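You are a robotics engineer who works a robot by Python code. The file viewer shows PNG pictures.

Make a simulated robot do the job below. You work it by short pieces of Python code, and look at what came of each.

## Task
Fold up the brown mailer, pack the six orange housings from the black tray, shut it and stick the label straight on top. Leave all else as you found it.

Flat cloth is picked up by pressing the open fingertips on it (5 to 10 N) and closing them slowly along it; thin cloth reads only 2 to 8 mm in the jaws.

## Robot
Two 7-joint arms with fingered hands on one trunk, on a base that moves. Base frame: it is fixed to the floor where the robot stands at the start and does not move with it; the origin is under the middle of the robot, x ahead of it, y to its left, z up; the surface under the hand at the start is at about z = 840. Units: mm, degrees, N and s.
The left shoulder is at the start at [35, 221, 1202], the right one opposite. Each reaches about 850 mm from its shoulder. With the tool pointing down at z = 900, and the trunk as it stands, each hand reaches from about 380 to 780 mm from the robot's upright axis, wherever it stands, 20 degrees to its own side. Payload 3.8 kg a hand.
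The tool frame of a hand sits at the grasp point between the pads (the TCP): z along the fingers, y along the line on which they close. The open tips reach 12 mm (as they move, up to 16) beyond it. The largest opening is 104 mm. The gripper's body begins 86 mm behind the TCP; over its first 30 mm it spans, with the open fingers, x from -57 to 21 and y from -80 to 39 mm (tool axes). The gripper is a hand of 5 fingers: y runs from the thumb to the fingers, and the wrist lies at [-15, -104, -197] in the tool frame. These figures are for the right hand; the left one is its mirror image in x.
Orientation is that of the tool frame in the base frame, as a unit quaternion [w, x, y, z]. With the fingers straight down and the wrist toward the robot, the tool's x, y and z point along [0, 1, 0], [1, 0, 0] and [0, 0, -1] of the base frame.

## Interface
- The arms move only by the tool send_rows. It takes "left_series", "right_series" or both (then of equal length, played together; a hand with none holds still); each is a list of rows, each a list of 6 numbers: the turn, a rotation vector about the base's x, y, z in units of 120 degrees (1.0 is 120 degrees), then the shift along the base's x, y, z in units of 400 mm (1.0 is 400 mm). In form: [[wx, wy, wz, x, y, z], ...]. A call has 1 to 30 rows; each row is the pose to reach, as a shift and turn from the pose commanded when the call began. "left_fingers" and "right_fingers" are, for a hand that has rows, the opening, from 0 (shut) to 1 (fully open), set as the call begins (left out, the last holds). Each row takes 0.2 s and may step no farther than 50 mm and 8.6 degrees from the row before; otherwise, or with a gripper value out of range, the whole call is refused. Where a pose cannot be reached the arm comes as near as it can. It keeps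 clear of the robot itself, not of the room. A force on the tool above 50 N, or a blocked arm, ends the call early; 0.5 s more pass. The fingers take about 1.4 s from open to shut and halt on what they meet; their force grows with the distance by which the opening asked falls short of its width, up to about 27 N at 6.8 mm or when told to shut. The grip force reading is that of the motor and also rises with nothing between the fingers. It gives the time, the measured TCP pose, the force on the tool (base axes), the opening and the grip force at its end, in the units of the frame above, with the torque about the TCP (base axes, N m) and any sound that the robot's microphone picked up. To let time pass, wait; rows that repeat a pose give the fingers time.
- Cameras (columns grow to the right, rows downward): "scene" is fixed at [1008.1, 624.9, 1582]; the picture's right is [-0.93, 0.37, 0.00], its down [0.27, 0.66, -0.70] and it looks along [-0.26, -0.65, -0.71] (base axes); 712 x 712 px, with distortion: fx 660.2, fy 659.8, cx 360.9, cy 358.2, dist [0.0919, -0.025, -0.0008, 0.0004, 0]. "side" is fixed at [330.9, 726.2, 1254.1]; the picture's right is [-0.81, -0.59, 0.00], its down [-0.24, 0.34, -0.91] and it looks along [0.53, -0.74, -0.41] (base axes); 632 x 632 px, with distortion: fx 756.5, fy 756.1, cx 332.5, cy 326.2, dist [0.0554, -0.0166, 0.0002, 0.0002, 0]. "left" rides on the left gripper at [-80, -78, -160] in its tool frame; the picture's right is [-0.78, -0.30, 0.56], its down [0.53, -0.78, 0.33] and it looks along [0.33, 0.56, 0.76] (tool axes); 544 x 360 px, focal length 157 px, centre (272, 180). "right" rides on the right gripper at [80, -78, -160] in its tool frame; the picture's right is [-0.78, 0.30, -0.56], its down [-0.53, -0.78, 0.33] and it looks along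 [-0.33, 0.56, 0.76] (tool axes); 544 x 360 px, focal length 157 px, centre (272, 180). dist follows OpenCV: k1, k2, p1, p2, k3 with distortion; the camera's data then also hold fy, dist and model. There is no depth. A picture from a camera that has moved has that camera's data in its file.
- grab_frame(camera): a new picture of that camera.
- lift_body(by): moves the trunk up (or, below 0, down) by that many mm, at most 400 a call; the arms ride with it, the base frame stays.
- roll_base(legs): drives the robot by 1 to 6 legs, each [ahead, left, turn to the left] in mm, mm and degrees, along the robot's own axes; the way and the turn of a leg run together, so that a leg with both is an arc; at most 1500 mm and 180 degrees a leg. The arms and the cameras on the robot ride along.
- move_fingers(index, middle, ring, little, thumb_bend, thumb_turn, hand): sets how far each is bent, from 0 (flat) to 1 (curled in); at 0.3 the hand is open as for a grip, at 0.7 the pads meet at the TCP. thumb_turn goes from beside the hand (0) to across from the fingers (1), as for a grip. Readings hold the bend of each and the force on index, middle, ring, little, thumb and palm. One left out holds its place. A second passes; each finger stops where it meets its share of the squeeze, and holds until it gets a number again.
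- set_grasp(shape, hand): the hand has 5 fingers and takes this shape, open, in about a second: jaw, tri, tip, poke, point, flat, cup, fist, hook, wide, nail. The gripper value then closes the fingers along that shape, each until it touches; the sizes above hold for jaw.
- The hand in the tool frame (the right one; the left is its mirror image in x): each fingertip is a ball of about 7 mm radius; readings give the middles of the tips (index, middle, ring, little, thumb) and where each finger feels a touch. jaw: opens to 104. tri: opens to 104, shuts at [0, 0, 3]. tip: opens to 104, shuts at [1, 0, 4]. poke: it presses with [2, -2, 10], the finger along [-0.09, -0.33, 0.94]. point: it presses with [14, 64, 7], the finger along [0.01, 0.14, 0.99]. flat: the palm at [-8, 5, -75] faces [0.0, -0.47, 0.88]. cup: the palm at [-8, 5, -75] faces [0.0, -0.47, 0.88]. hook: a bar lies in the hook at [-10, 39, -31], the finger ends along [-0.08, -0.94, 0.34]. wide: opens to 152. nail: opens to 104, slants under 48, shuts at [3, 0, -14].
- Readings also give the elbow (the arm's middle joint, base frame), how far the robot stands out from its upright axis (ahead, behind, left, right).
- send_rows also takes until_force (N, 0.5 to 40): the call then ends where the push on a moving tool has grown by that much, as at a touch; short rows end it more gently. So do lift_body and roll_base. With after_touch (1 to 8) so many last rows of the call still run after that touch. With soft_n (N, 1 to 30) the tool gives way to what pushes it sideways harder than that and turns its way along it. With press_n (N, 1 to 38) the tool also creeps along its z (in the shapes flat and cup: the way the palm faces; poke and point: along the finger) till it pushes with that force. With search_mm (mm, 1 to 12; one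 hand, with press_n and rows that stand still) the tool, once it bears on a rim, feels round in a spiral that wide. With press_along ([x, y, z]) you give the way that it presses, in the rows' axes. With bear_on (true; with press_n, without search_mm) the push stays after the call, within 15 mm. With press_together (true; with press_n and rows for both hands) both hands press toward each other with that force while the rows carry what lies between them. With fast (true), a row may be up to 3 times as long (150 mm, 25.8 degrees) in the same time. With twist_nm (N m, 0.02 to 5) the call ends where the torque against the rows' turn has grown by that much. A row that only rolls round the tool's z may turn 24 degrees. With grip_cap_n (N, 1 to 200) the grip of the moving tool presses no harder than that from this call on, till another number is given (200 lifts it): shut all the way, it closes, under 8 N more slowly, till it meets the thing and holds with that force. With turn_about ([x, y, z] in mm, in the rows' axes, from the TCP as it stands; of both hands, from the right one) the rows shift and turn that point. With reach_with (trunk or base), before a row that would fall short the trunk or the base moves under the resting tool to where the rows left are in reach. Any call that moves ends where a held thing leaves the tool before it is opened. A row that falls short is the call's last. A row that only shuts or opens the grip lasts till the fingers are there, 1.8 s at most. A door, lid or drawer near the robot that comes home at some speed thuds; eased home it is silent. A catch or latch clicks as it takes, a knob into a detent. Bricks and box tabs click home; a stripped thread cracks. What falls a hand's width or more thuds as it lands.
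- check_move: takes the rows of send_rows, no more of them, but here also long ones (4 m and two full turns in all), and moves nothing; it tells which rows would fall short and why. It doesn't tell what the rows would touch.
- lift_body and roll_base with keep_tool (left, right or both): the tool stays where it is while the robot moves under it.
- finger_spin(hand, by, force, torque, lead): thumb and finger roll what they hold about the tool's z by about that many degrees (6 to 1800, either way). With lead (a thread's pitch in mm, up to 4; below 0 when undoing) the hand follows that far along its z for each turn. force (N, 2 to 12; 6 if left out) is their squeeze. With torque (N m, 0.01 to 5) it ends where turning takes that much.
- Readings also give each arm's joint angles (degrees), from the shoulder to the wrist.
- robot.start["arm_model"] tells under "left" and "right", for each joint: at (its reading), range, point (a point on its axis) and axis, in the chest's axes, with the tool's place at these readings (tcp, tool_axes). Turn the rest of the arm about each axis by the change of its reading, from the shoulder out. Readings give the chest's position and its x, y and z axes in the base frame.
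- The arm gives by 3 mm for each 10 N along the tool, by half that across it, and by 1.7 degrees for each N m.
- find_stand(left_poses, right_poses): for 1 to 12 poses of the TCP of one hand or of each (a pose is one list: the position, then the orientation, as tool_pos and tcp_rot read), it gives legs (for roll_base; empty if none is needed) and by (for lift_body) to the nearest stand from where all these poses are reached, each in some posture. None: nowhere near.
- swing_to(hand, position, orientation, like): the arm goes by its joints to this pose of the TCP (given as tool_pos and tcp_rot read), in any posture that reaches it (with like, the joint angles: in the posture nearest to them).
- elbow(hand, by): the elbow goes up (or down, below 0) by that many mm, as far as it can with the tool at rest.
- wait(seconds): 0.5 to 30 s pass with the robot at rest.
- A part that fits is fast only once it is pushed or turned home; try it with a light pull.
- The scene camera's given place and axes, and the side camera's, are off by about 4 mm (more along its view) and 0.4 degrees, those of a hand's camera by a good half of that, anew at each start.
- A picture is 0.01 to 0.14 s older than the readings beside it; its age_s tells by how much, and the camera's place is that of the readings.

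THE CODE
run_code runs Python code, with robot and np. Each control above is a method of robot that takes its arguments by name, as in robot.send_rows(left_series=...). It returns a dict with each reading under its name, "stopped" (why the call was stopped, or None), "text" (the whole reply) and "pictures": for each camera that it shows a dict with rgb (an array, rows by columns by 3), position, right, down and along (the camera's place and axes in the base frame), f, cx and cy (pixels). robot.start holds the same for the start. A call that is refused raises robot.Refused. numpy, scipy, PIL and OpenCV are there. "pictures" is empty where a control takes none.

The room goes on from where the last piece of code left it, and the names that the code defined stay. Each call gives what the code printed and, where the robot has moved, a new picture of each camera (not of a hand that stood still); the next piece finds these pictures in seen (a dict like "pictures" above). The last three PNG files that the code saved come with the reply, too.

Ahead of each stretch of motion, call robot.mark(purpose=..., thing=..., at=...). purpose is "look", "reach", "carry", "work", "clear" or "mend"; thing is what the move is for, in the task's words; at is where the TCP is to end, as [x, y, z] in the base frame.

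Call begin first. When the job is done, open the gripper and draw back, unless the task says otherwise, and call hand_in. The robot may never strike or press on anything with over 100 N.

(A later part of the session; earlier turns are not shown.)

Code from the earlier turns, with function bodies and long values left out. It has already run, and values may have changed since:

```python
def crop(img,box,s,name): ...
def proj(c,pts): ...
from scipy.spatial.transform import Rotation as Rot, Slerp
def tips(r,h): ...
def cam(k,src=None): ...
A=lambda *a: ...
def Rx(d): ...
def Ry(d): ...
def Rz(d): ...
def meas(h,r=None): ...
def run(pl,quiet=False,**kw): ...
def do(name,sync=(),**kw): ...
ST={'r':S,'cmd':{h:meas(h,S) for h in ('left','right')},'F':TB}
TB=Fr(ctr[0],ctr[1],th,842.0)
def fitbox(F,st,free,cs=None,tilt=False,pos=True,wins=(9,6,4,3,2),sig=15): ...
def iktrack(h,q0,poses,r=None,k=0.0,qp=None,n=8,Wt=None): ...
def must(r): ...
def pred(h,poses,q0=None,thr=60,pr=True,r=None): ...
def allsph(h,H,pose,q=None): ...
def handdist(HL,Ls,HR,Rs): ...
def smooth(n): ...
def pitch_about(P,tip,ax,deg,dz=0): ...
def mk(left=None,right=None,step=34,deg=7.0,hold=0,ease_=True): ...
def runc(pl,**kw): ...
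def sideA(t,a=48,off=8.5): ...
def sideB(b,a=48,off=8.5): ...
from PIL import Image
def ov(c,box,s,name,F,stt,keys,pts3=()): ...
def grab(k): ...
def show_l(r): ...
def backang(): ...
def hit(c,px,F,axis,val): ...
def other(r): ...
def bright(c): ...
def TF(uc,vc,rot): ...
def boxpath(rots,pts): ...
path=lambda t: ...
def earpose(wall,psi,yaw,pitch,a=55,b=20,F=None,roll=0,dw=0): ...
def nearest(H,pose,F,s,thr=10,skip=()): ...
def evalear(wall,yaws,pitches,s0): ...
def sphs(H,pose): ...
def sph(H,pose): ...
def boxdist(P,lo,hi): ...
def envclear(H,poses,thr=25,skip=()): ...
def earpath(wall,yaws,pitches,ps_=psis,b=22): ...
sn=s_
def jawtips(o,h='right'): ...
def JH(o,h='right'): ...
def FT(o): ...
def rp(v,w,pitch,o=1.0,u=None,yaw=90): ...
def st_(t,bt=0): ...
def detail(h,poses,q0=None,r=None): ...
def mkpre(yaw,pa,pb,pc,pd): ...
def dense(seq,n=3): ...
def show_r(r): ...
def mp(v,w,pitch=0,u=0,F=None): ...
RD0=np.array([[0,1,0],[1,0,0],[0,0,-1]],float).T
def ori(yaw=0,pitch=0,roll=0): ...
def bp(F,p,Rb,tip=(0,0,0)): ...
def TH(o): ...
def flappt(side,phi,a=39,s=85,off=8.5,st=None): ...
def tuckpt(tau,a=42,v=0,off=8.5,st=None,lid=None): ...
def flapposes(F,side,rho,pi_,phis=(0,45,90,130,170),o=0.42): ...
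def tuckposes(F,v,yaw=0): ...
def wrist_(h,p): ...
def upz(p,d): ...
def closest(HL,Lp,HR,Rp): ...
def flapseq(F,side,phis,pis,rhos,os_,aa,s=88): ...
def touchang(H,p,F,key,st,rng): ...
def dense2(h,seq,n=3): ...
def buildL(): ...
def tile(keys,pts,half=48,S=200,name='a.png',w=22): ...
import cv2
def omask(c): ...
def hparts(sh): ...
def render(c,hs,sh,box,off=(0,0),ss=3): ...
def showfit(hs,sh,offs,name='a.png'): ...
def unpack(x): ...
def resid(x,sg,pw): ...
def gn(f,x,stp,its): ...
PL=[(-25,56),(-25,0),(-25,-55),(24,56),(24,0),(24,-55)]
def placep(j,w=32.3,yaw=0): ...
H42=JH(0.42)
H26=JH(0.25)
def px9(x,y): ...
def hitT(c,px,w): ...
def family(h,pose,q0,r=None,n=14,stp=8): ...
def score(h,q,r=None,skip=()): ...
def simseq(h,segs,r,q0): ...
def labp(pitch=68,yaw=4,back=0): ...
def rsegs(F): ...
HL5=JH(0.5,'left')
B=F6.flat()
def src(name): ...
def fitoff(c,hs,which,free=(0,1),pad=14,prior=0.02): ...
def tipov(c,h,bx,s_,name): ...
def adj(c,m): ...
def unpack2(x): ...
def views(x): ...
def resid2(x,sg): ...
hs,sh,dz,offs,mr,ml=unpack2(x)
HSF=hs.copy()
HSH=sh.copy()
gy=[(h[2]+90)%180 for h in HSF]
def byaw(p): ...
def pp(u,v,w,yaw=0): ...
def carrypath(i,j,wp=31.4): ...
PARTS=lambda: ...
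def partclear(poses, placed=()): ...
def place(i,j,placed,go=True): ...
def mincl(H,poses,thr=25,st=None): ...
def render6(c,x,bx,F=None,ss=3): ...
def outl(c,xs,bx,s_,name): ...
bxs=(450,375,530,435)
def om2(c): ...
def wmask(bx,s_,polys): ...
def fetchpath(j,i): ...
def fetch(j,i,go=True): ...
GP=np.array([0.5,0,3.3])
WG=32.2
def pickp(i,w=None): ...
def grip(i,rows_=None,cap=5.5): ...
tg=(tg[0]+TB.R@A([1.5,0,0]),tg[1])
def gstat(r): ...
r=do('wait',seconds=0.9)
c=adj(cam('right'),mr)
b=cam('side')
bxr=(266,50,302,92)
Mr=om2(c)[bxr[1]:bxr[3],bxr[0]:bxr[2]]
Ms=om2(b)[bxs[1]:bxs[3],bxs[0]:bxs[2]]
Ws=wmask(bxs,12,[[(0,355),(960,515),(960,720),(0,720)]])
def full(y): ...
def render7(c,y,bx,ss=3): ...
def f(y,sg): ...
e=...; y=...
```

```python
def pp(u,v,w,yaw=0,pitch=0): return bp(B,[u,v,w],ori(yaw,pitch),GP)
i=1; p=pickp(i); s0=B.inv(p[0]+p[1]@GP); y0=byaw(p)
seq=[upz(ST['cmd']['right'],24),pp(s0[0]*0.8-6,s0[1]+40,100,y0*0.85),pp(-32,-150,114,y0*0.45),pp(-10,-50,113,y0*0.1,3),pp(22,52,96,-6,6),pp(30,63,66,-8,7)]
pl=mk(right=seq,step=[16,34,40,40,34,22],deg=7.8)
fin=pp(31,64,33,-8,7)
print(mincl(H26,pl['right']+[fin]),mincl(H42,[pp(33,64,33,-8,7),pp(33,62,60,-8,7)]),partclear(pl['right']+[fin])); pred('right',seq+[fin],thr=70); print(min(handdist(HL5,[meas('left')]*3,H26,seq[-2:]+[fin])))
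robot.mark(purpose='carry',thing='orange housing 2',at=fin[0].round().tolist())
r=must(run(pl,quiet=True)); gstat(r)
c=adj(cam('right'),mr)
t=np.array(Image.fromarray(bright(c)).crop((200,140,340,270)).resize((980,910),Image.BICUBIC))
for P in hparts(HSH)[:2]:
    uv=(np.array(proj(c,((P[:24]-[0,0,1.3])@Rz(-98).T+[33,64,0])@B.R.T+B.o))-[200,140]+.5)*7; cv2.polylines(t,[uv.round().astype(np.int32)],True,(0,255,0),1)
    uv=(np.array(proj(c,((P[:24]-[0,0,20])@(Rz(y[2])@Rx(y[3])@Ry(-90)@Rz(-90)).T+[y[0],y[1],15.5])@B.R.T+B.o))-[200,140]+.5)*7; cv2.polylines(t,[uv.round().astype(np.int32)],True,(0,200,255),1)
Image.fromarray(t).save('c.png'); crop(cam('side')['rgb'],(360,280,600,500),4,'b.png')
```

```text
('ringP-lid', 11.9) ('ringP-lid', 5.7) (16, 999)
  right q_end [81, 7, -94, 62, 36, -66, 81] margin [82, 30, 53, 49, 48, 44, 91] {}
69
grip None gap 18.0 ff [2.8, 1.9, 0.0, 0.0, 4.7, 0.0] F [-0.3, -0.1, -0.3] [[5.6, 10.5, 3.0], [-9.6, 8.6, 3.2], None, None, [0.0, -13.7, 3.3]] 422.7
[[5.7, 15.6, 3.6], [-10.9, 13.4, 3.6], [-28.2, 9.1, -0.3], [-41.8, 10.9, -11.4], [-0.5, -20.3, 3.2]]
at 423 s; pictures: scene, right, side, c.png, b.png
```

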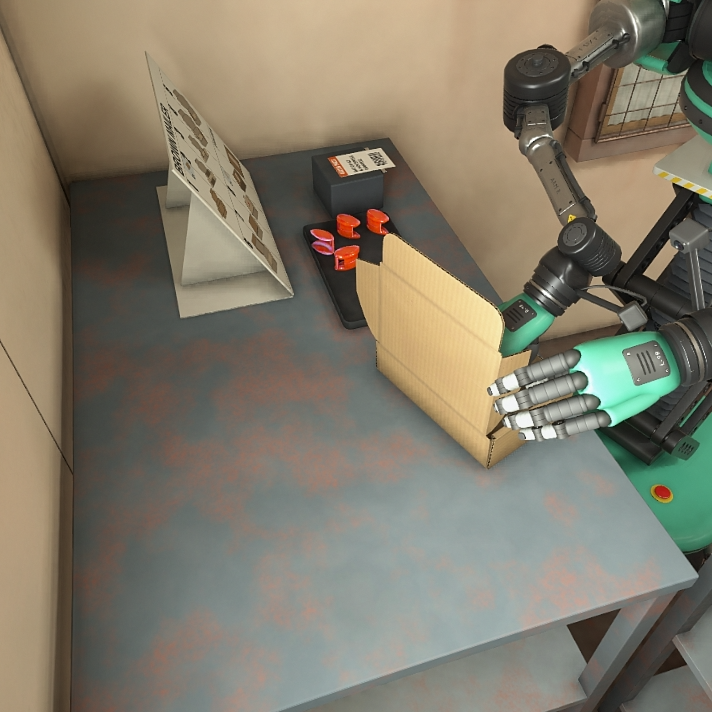

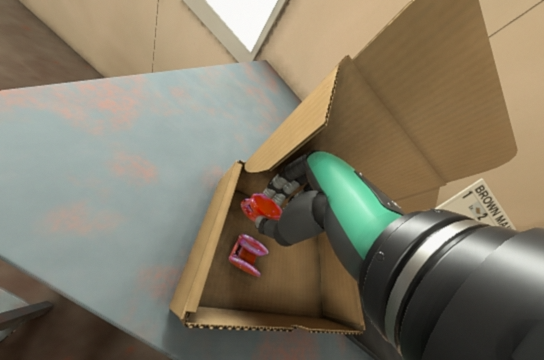

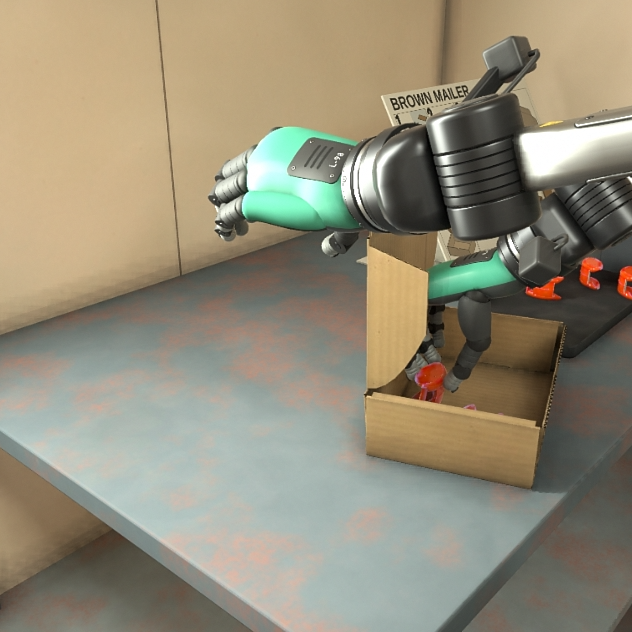

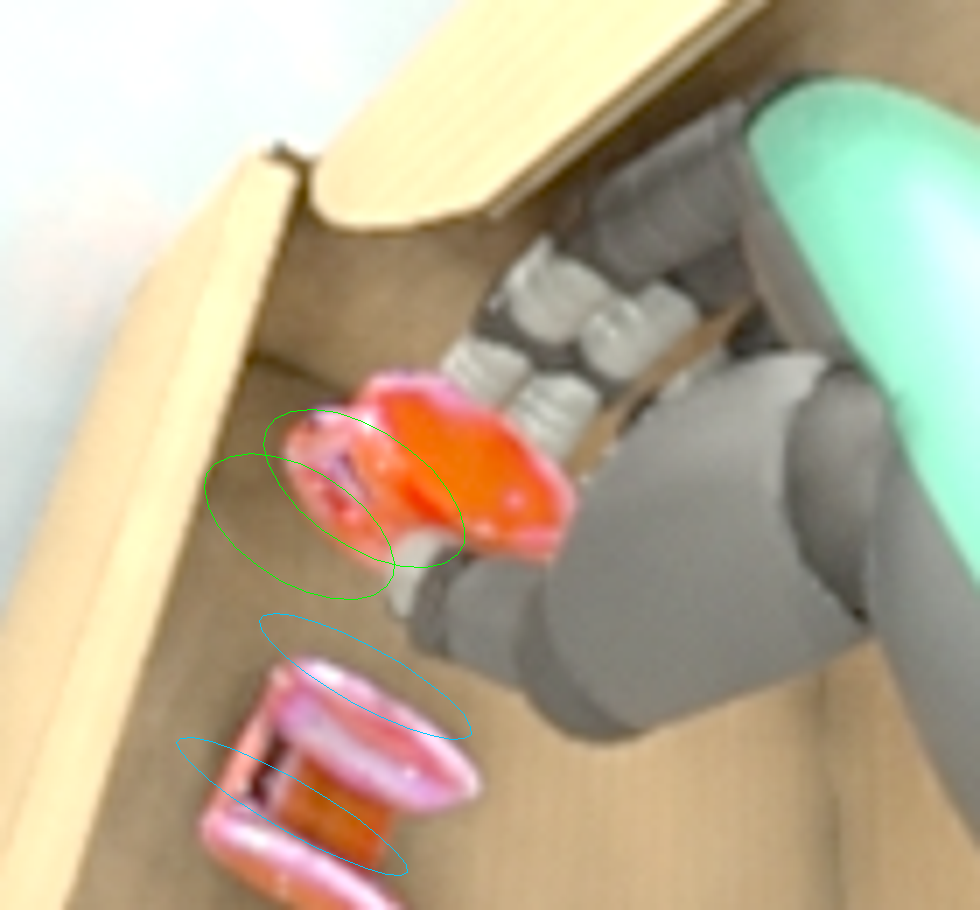

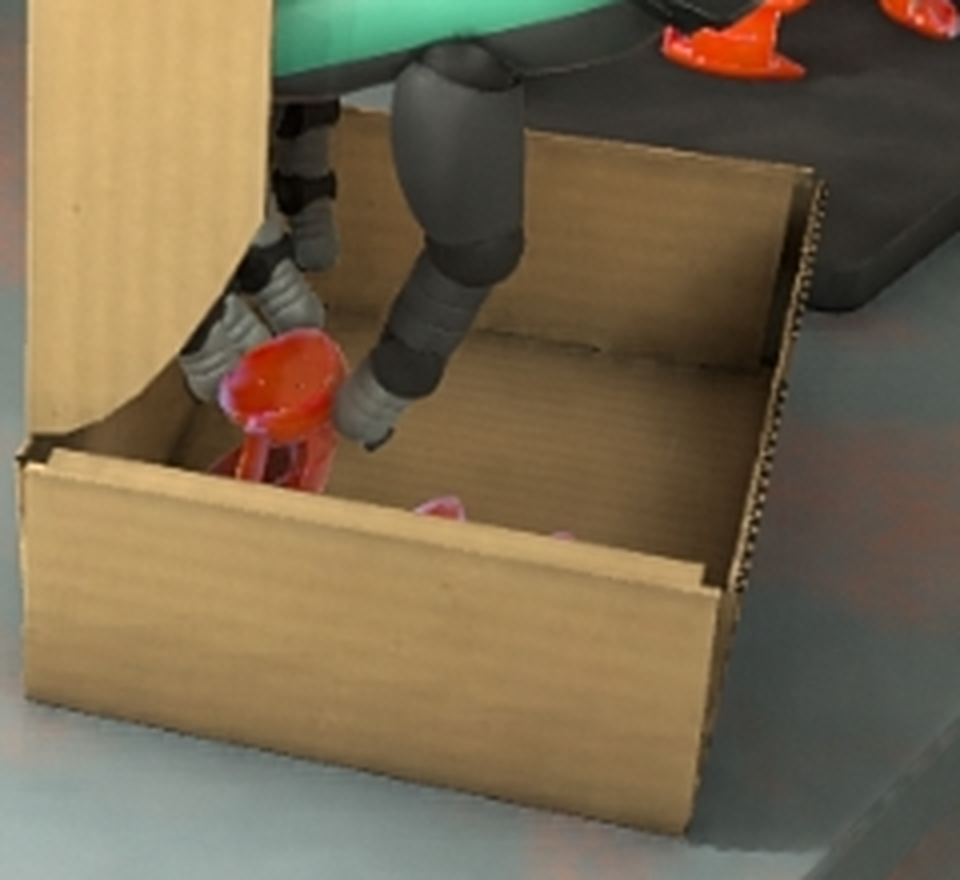

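```python
bxr=(222,228,275,285); Mr=om2(c)[bxr[1]:bxr[3],bxr[0]:bxr[2]]
def f(y,sg): return cv2.GaussianBlur((render7(c,y,bxr)-Mr),(0,0),sg).ravel()
y=np.array([-22,48,-20,-20.])
for sg in (3,1.5,.8): y,e=gn(lambda z:f(z,sg),y,np.array([.7,.7,3,3]),5)
print('part 1',np.round(y,1),round(e,1)); P1=y.copy()
fin=pp(27,61,32.3,-8,1)
print(mincl(H26,[fin]),mincl(H42,[fin,pp(28,60,60,-8,3)]))
r=must(run(mk(right=[pp(28,62,46,-8,3),fin],step=[14,9],deg=4),quiet=True)); gstat(r); print(np.round(B.inv(meas('right')[0]+meas('right')[1]@GP),1))
robot.mark(purpose='clear',thing='orange housing 2',at=pp(27,58,62)[0].round().tolist())
r=run({'right':[ST['cmd']['right']]},right_fingers=0.42,grip_cap_n=10,quiet=True); gstat(r)
c=cam('right'); crop(bright(c),(200,140,340,290),6,'c.png'); crop(cam('side')['rgb'],(360,280,600,500),4,'b.png')
```

```text
part 1 [-22.   45.8 -16.3   1.4] 44.0
('ringP-lid', 11.1) ('ringP-lid', 6.6)
grip None gap 18.0 ff [2.8, 1.8, 0.1, 0.1, 4.8, 0.0] F [0.2, 0.6, -0.2] [[5.9, 10.7, 3.0], [-8.9, 8.7, 3.4], None, None, [-0.6, -14.2, 3.0]] 424.1
[[5.7, 15.6, 3.6], [-10.9, 13.4, 3.6], [-28.2, 9.1, -0.3], [-41.8, 10.9, -11.4], [-0.5, -20.3, 3.2]]
[26.  61.3 31.7]
grip None gap 44.2 ff [0.1, 0.2, 0.0, 0.0, 0.0, 0.0] F [-0.4, 0.2, -0.7] [None, [-10.4, 61.7, -35.3], None, None, None] 425.7
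[[6.2, 28.8, 4.7], [-10.8, 29.9, 2.8], [-27.9, 30.8, -0.0], [-43.0, 30.6, -12.3], [0.2, -30.5, 3.8]]
at 426 s; pictures: scene, right, side, c.png, b.png
```

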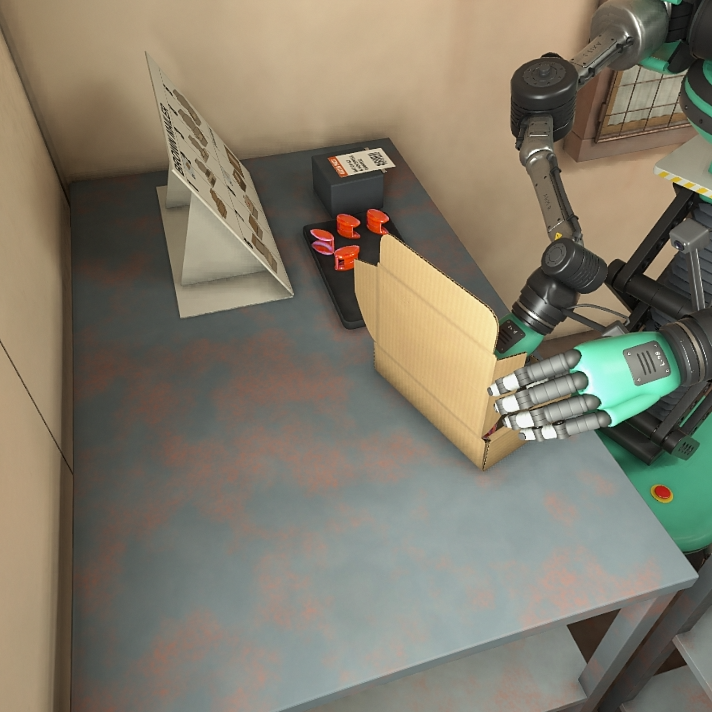

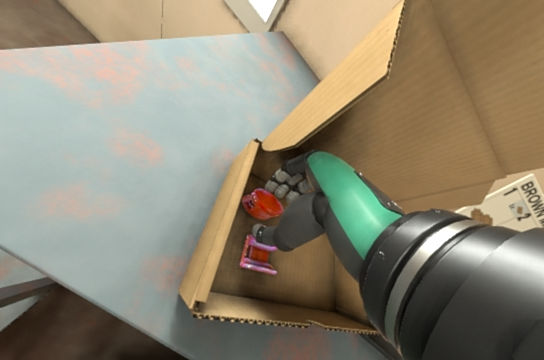

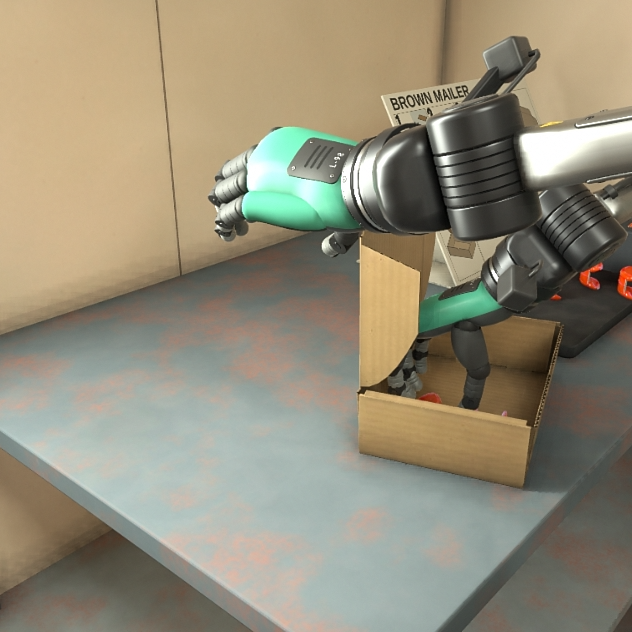

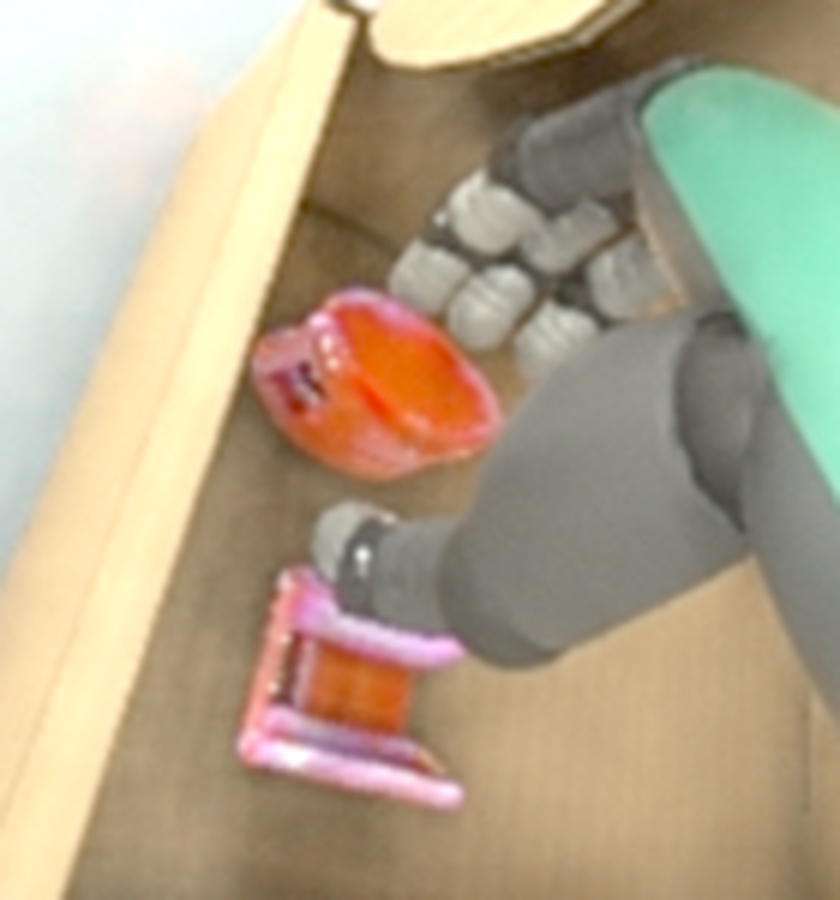

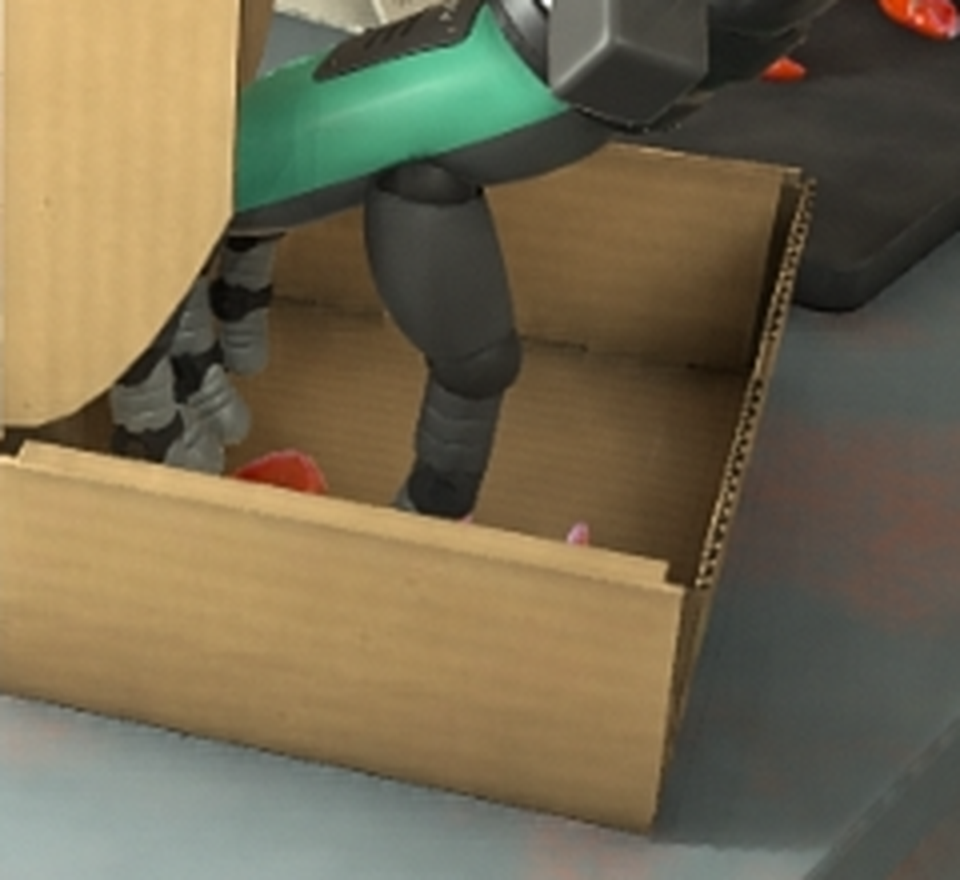

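```python
F6,s2=fitbox(B,sn,['lid','flL','front','back']); B=F6.flat(); sn.update(s2); print(TB.inv(B.o),B.th-TB.th)
def JH2(o,h='right'):
    names,P,rad=JH(o,'right'); P=P.copy(); rad=rad.copy(); names=np.array(names); T=jawtips(o,'right')
    for k,f_ in enumerate(('index','middle','ring','little')):
        iP,iM,iD=[np.where(names==f_+s)[0] for s in 'PMD']; K=P[iP[0]].copy()
        pipy=46.5+15*o+(-2,0,-1.5,-7)[k]; pipz=(-38,-35,-38,-46)[k]
        PIP=np.array([0.55*K[0]+0.45*T[k][0],pipy,pipz]); m=0.45*PIP+0.55*T[k]; d=T[k]-PIP; n_=np.array([0,d[2],-d[1]]); DIP=m+n_/np.linalg.norm(n_)*(2+4*(1-o))
        for idx,a_,b_ in ((iP,K,PIP),(iM,PIP,DIP),(iD,DIP,T[k])): P[idx]=a_+(b_-a_)*np.linspace(0,1,len(idx))[:,None]
    iP,iM,iD=[np.where(names=='thumb'+s)[0] for s in 'PMD']; K=P[iP[0]].copy(); MCP=np.array([1.5,-38-11*o,-40.]); m=0.42*MCP+0.58*T[4]; DIP=m+[0,-4*(1-o)-1,1]
    for idx,a_,b_ in ((iP,K,MCP),(iM,MCP,DIP),(iD,DIP,T[4])): P[idx]=a_+(b_-a_)*np.linspace(0,1,len(idx))[:,None]
    rad[iP[2:7]]+=2.5
    if h=='left': P[:,0]*=-1
    return list(names),P,rad
H42=JH2(.42); H36=JH2(.36); H26=JH2(.2); HL5=JH2(.5,'left')
b=cam('side'); t=np.array(Image.fromarray(b['rgb']).crop((360,280,600,500)).resize((960,880),Image.BICUBIC))
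n_,P_,r_=sph(H42,meas('right')); uv=np.array(proj(b,P_))
for nm,p,q_,rr_ in zip(n_,P_,uv,r_):
    if str(nm)[:4] in('thum','inde','litt'): cv2.circle(t,tuple(((q_+.5-[360,280])*4).round().astype(int).tolist()),int(rr_*756/np.linalg.norm(p-A(b['position']))*4),(0,255,0),1)
Image.fromarray(t).save('b.png')
print(nearest(H42,meas('right'),B,sn,thr=8))
PL=[(-22,46),(22,61),(-27,-7),(-27,-61),(19,2),(19,-52)]; PO=[(0,0),(0,0),(0,0),(8,0),(0,6),(0,6)]
for j in range(2,6): print(j,nearest(H36,pp(*PL[j],32,*PO[j]),B,sn,thr=8),nearest(H36,pp(*PL[j],70,*PO[j]),B,sn,thr=8))
```

```text
Fr6([623.8, 78.4, 842.0, 14.8, 0.0, 0.0]) {'lid': 2.9, 'flL': 91.0, 'front': 86.8, 'back': 85.9} med 0.36 n 354
[-138.35  -93.21    0.  ] 19.68420075509499
{'indexP-back': 4.2, 'indexM-back': 3.7, 'middleP-back': 2.8, 'middleM-back': 3.3, 'ringP-back': 7.7, 'ringM-back': 7.8, 'indexP-lid': 0.9, 'indexM-lid': 1.4, 'middleP-lid': 1.1, 'middleM-lid': 1.6, 'ringP-lid': 5.0, 'ringM-lid': 5.5}
2 {'thumbP-front': 3.7, 'thumbM-front': 3.0, 'thumbD-front': 6.1} {}
3 {'thumbP-front': 3.9, 'thumbM-front': 3.3, 'thumbD-front': 6.5, 'littleD-beR': 8.0, 'littleM-brR': 4.3, 'littleD-brR': 5.0, 'littleM-inR': 4.2, 'littleD-inR': 4.7} {}
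4 {'middleM-back': 7.9, 'indexP-lid': 7.2, 'indexM-lid': 7.7, 'middleP-lid': 4.8, 'middleM-lid': 5.3, 'ringP-lid': 6.7, 'ringM-lid': 7.2} {'middleP-lid': 5.7, 'middleM-lid': 6.2, 'ringP-lid': 7.5}
5 {'middleM-back': 7.9, 'indexP-lid': 7.2, 'indexM-lid': 7.7, 'middleP-lid': 4.8, 'middleM-lid': 5.3, 'ringP-lid': 6.7, 'ringM-lid': 7.2, 'littleM-brR': 7.4, 'littleD-brR': 7.9, 'littleM-inR': 7.4, 'littleD-inR': 7.9} {'middleP-lid': 5.7, 'middleM-lid': 6.2, 'ringP-lid': 7.5}
at 426 s; pictures: b.png
```

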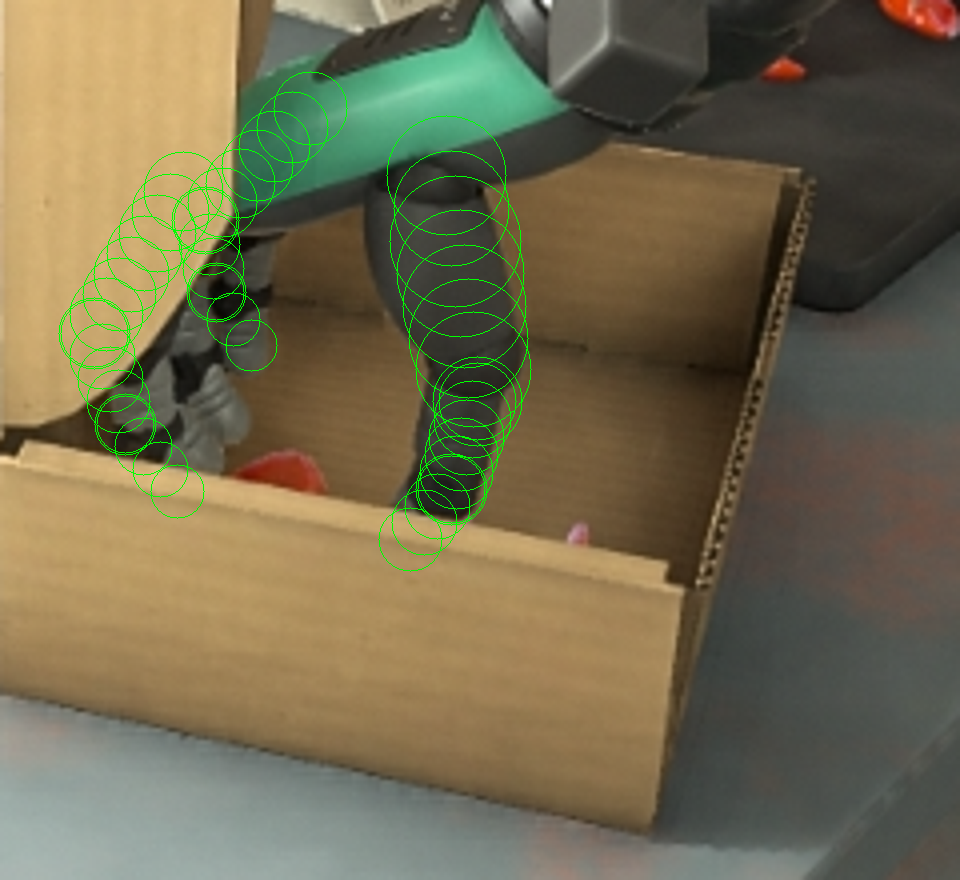

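```python
def fetchpath(i):
    cur=ST['cmd']['right']; u,v,w=B.inv(cur[0]+cur[1]@GP); yc=byaw(cur); p=pickp(i); s0=B.inv(p[0]+p[1]@GP); y0=byaw(p); far=abs(s0[1])>330
    sh_=lambda d: (cur[0]+B.R@A(d),cur[1])
    seq=[sh_([-1.5 if u>0 else 1,0,14]),sh_([-9 if u>0 else 3,-3 if v>-40 else 0,42])]
    seq+=[pp(-16 if u>0 else -24,min(-55,v-70) if v>-40 else -80,94,yc*0.3+y0*0.15),pp(-36,-160,98,y0*0.5),pp(s0[0]*0.85-5,s0[1]+(60 if far else 28),86,y0*0.9),pickp(i,58),pickp(i)]
    return seq
def fetch(i,o=None,H=None):
    H=H or H36; seq=fetchpath(i); pl=mk(right=seq,step=[12,24,38,42,42,28,13],deg=7.8)
    m=mincl(H,pl['right'][2:]); ec=envclear(H,pl['right'],thr=12,skip=('hous','tray','table')); print(len(pl['right']),'hand',m,ec); q=pred('right',seq,thr=70)
    qs=iktrack('right',ST['r']['right_joint angles'],seq); sc=[score('right',x_,skip=('table','tray','parts')) for x_ in qs]
    assert m[1]>1 and not ec and min(s[1] for s in sc)>30, sc
    robot.mark(purpose='reach',thing='orange housing %d'%(i+1),at=seq[-1][0].round().tolist())
    r=must(runc(pl,quiet=True,**({} if o is None else dict(right_fingers=o)))); print('at',r['right_force'],r['right_finger forces'],np.round(TB.inv(meas('right')[0]+meas('right')[1]@GP)-[HSF[i][0],HSF[i][1],WG],1),score('right',A(r['right_joint angles']),skip=('table','tray','parts'))); other(r)
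    return r
def pickview(i,name='c.png'):
    c=adj(cam('right'),mr); bx=(215,160,325,260); s_=8
    t=np.array(Image.fromarray(c['rgb']).crop(bx).resize(((bx[2]-bx[0])*s_,(bx[3]-bx[1])*s_),Image.BICUBIC))
    for P in hparts(HSH)[:2]:
        uv=(np.array(proj(c,((P[:24]-[0,0,1])@Rz(HSF[i][2]).T+[HSF[i][0],HSF[i][1],0])@TB.R.T+TB.o))-bx[:2]+.5)*s_; cv2.polylines(t,[uv.round().astype(np.int32)],True,(0,255,0),1)
    Image.fromarray(t).save(name)
r=fetch(2,H=H42); pickview(2)
```

```text
20 hand ('indexP-lid', 7.9) {}
  right q_end [75, 48, -74, 39, 118, -81, -94] margin [86, 30, 58, 37, 46, 33, 78] {}
at [0.7, -0.2, 0.0] [0.1, 0.1, 0.1, 0.0, 0.0, 0.0] [-0.3 -0.2 -0.5] (34, 84, 'card2')
['clock: 430.1']
at 430 s; pictures: scene, right, side, c.png
```

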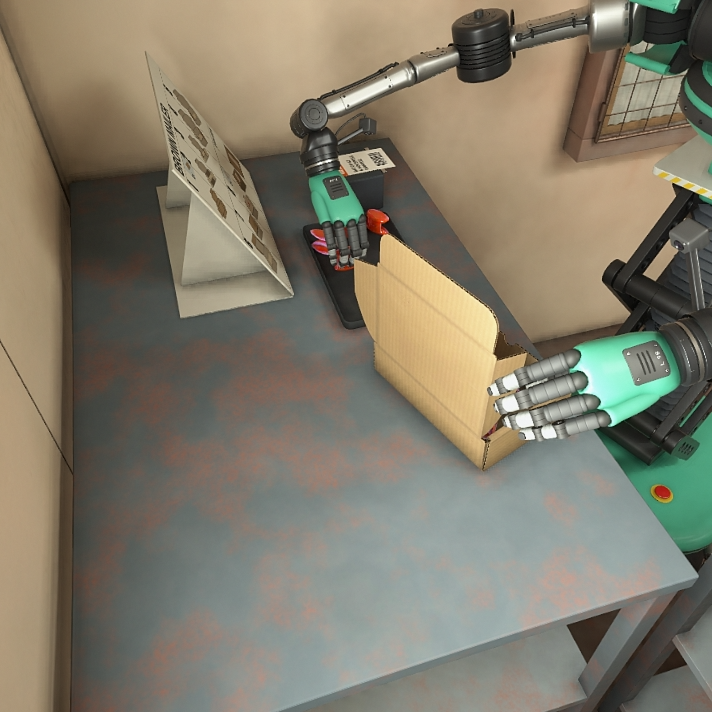

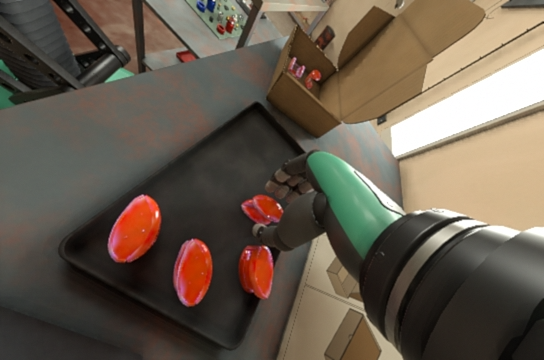

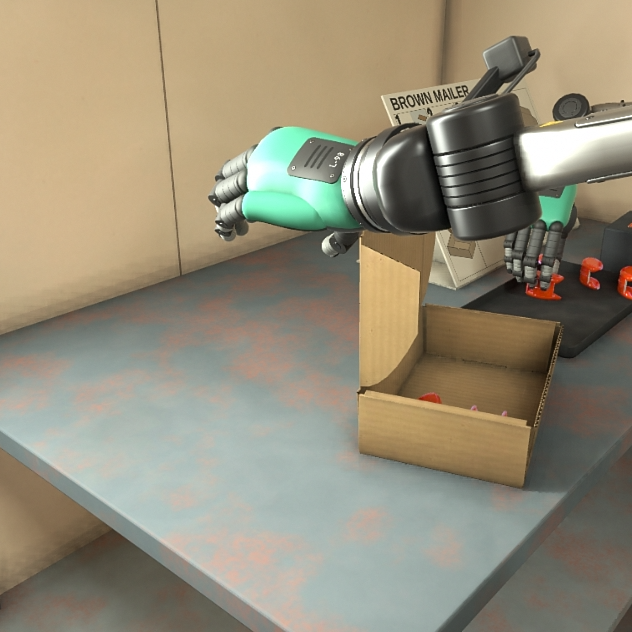

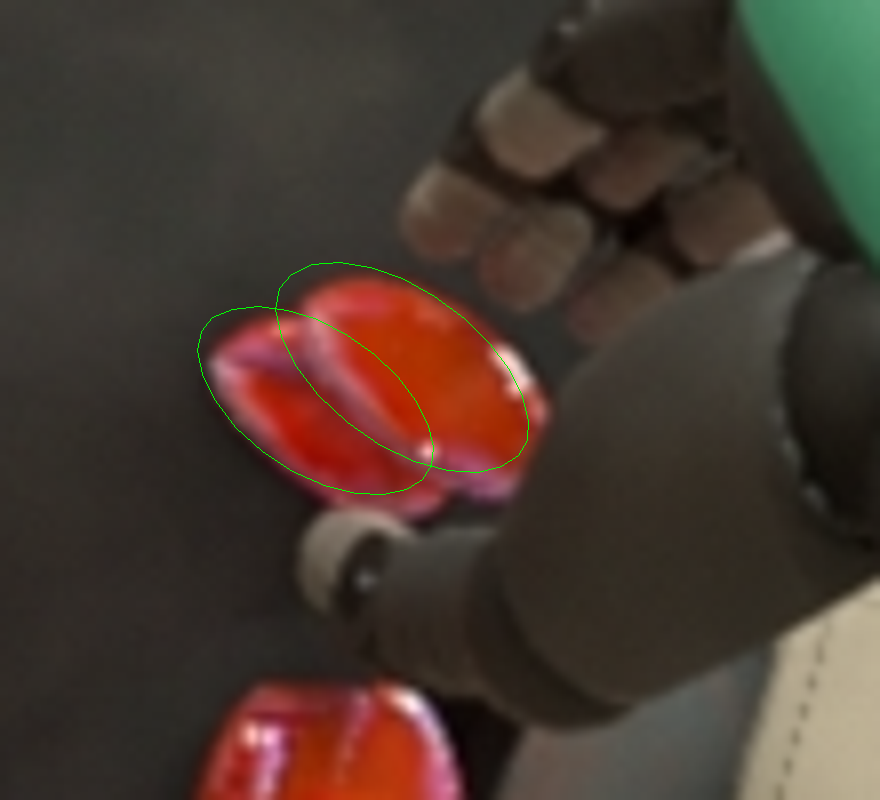

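```python
def grip(i,dx=0,dy=0,n=7):
    cur=ST['cmd']['right']; tg=(cur[0]+cur[1]@A([dx,dy,0]),cur[1])
    robot.mark(purpose='reach',thing='orange housing %d'%(i+1),at=tg[0].round().tolist())
    r=run({'right':[tg]*n},right_fingers=0.0,grip_cap_n=5.5,quiet=True); gstat(r); return r
def carrypath(i,j):
    cur=ST['cmd']['right']; s0=B.inv(cur[0]+cur[1]@GP); y0=byaw(cur); u,v=PL[j]; yw,pt=PO[j]; far=abs(s0[1])>330
    seq=[upz(cur,24),pp(s0[0]*0.8-6,s0[1]+(70 if far else 25),100,y0*0.85),pp(-34,-152,114,y0*0.45)]
    seq+=[pp(-28 if u<0 else -10,-66 if v>-40 else -84,112,y0*0.12+yw*.5,pt*.5),pp(u if u<0 else u-4,v-4,84,yw,pt),pp(u,v,52,yw,pt),pp(u,v,32.3+pt*.15,yw,pt)]
    return seq
def place(i,j,placed):
    seq=carrypath(i,j); pl=mk(right=seq,step=[16,34,40,40,32,22,11],deg=7.8)
    m=mincl(H26,pl['right']); pc=partclear(pl['right'],placed); ec=envclear(H26,pl['right'][3:],thr=12,skip=('hous','tray','table')); print(len(pl['right']),'hand',m,'part',pc,ec)
    qs=iktrack('right',ST['r']['right_joint angles'],seq); sc=[score('right',x_,skip=('table','tray','parts')) for x_ in qs]
    assert m[1]>2 and pc[0]>6 and not ec and min(s[1] for s in sc)>30 and min(s[0] for s in sc)>5, sc
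    robot.mark(purpose='carry',thing='orange housing %d'%(i+1),at=seq[-1][0].round().tolist())
    r=must(run(pl,quiet=True)); gstat(r); print(np.round(B.inv(meas('right')[0]+meas('right')[1]@GP),1)); other(r)
    return r
def release(i):
    robot.mark(purpose='clear',thing='orange housing %d'%(i+1),at=upz(ST['cmd']['right'],42)[0].round().tolist())
    r=run({'right':[ST['cmd']['right']]},right_fingers=0.36,grip_cap_n=10,quiet=True); gstat(r); return r
def boxview():
    c=cam('right'); crop(bright(c),(170,110,360,300),4.6,'c.png'); crop(cam('side')['rgb'],(350,280,600,500),3.6,'b.png')
r=grip(2,-2,-1)
crop(bright(cam('right')),(215,150,335,260),7,'c.png')
```

```text
grip None gap 16.6 ff [1.7, 0.9, 0.0, 0.0, 2.7, 0.0] F [0.5, -0.4, 0.6] [[4.7, 8.5, 0.4], [-9.7, 8.5, 1.3], None, None, [-0.2, -10.9, -2.0]] 431.9
[[5.4, 12.2, 3.1], [-10.9, 14.2, 3.9], [-28.0, 8.8, -0.5], [-42.4, 10.9, -12.2], [1.6, -13.7, 1.9]]
at 432 s; pictures: scene, right, side, c.png
```

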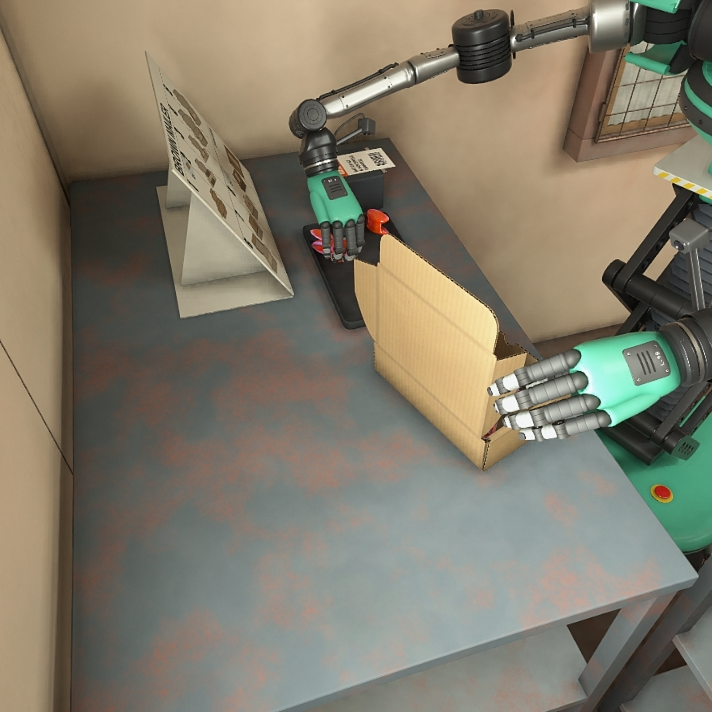

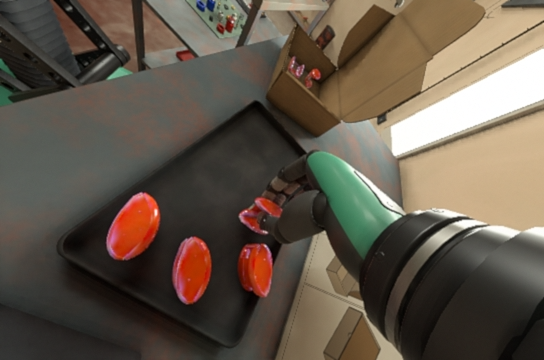

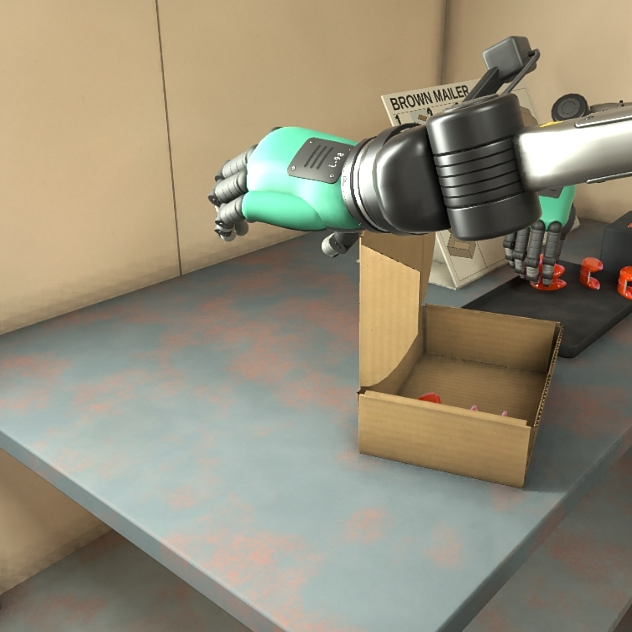

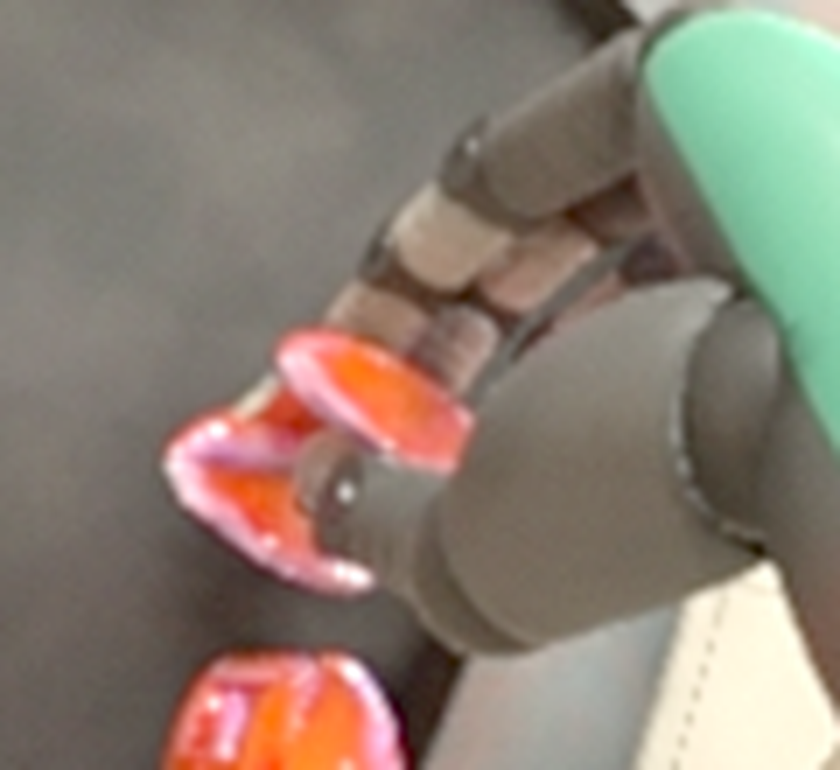

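```python
r=do('wait',seconds=0.6); gstat(r)
def fitheld(x0,yawp):
    c=cam('right'); bx=(228,186,292,242); M=om2(c)[bx[1]:bx[3],bx[0]:bx[2]]; p,R=meas('right'); Rh=R@RD0.T
    g=c['rgb'][bx[1]:bx[3],bx[0]:bx[2]].astype(float)
    n_,P_,r_=sph(JH2(0.1),(p,R)); Wm=np.ones(M.shape,np.float32); uv=np.array(proj(c,P_))
    for nm,pt,q_,rr_ in zip(n_,P_,uv,r_):
        if str(nm).startswith('thumb'): cv2.circle(Wm,tuple((q_-bx[:2]).round().astype(int).tolist()),int((rr_+2)*157/np.linalg.norm(pt-A(c['position'])))+1,0,-1)
    def pts(x): Rm=Rx(x[3])@Ry(x[4])@Rz(yawp+x[5]); return [((P-[0,0,20])@Rm.T+x[:3])@Rh.T+p for P in hparts(HSH)]
    def ren(x,ss=3):
        im=np.zeros((M.shape[0]*ss,M.shape[1]*ss),np.uint8)
        for W in pts(x): cv2.fillConvexPoly(im,cv2.convexHull((((np.array(proj(c,W))-bx[:2]+0.5)*ss-0.5)*16).round().astype(np.int32)),255,cv2.LINE_8,4)
        return cv2.resize(im.astype(np.float32)/255,M.shape[::-1],interpolation=cv2.INTER_AREA)
    x=np.array(x0,float); pr_=np.array([.15,.15,.3,.05,.02,.05])
    for sg in (2.5,1.5,.8): x,e=gn(lambda y:np.r_[cv2.GaussianBlur((ren(y)-M)*Wm,(0,0),sg).ravel(),(y-x0)*pr_],x,np.array([.5,.5,.5,2,2,2]),5)
    t=np.array(Image.fromarray(c['rgb']).crop(bx).resize((64*14,56*14),Image.BICUBIC))
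    for W in pts(x)[:2]: cv2.polylines(t,[((np.array(proj(c,W[:24]))-bx[:2]+.5)*14).round().astype(np.int32)],True,(0,255,0),1)
    Image.fromarray(t).save('c.png'); L_=(np.vstack(pts(x))-p)@R
    print('held',np.round(x,1),round(e,1),'tool extents',np.round(L_.min(0)),np.round(L_.max(0))); return x,L_
xh,Lh=fitheld(np.array([-4,0,-12,0,35,0.]),90)
crop(cam('side')['rgb'],(490,230,590,310),9,'b.png')
```

```text
grip None gap 13.1 ff [1.6, 1.4, 0.1, 0.1, 3.1, 0.1] F [0.7, -0.2, 0.3] [[5.5, 6.6, 1.0], [-10.1, 8.3, 1.1], None, None, [0.5, -12.1, -2.9]] 432.5
[[5.5, 11.2, 4.1], [-10.3, 13.2, 3.9], [-27.8, 6.7, 0.8], [-42.9, 8.6, -12.3], [0.8, -14.7, 3.3]]
held [-10.6   0.8  -6.9   4.2  33.3   9. ] 21.7 tool extents [-24. -30. -14.] [26.  9. 28.]
at 432 s; pictures: scene, right, side, c.png, b.png
```

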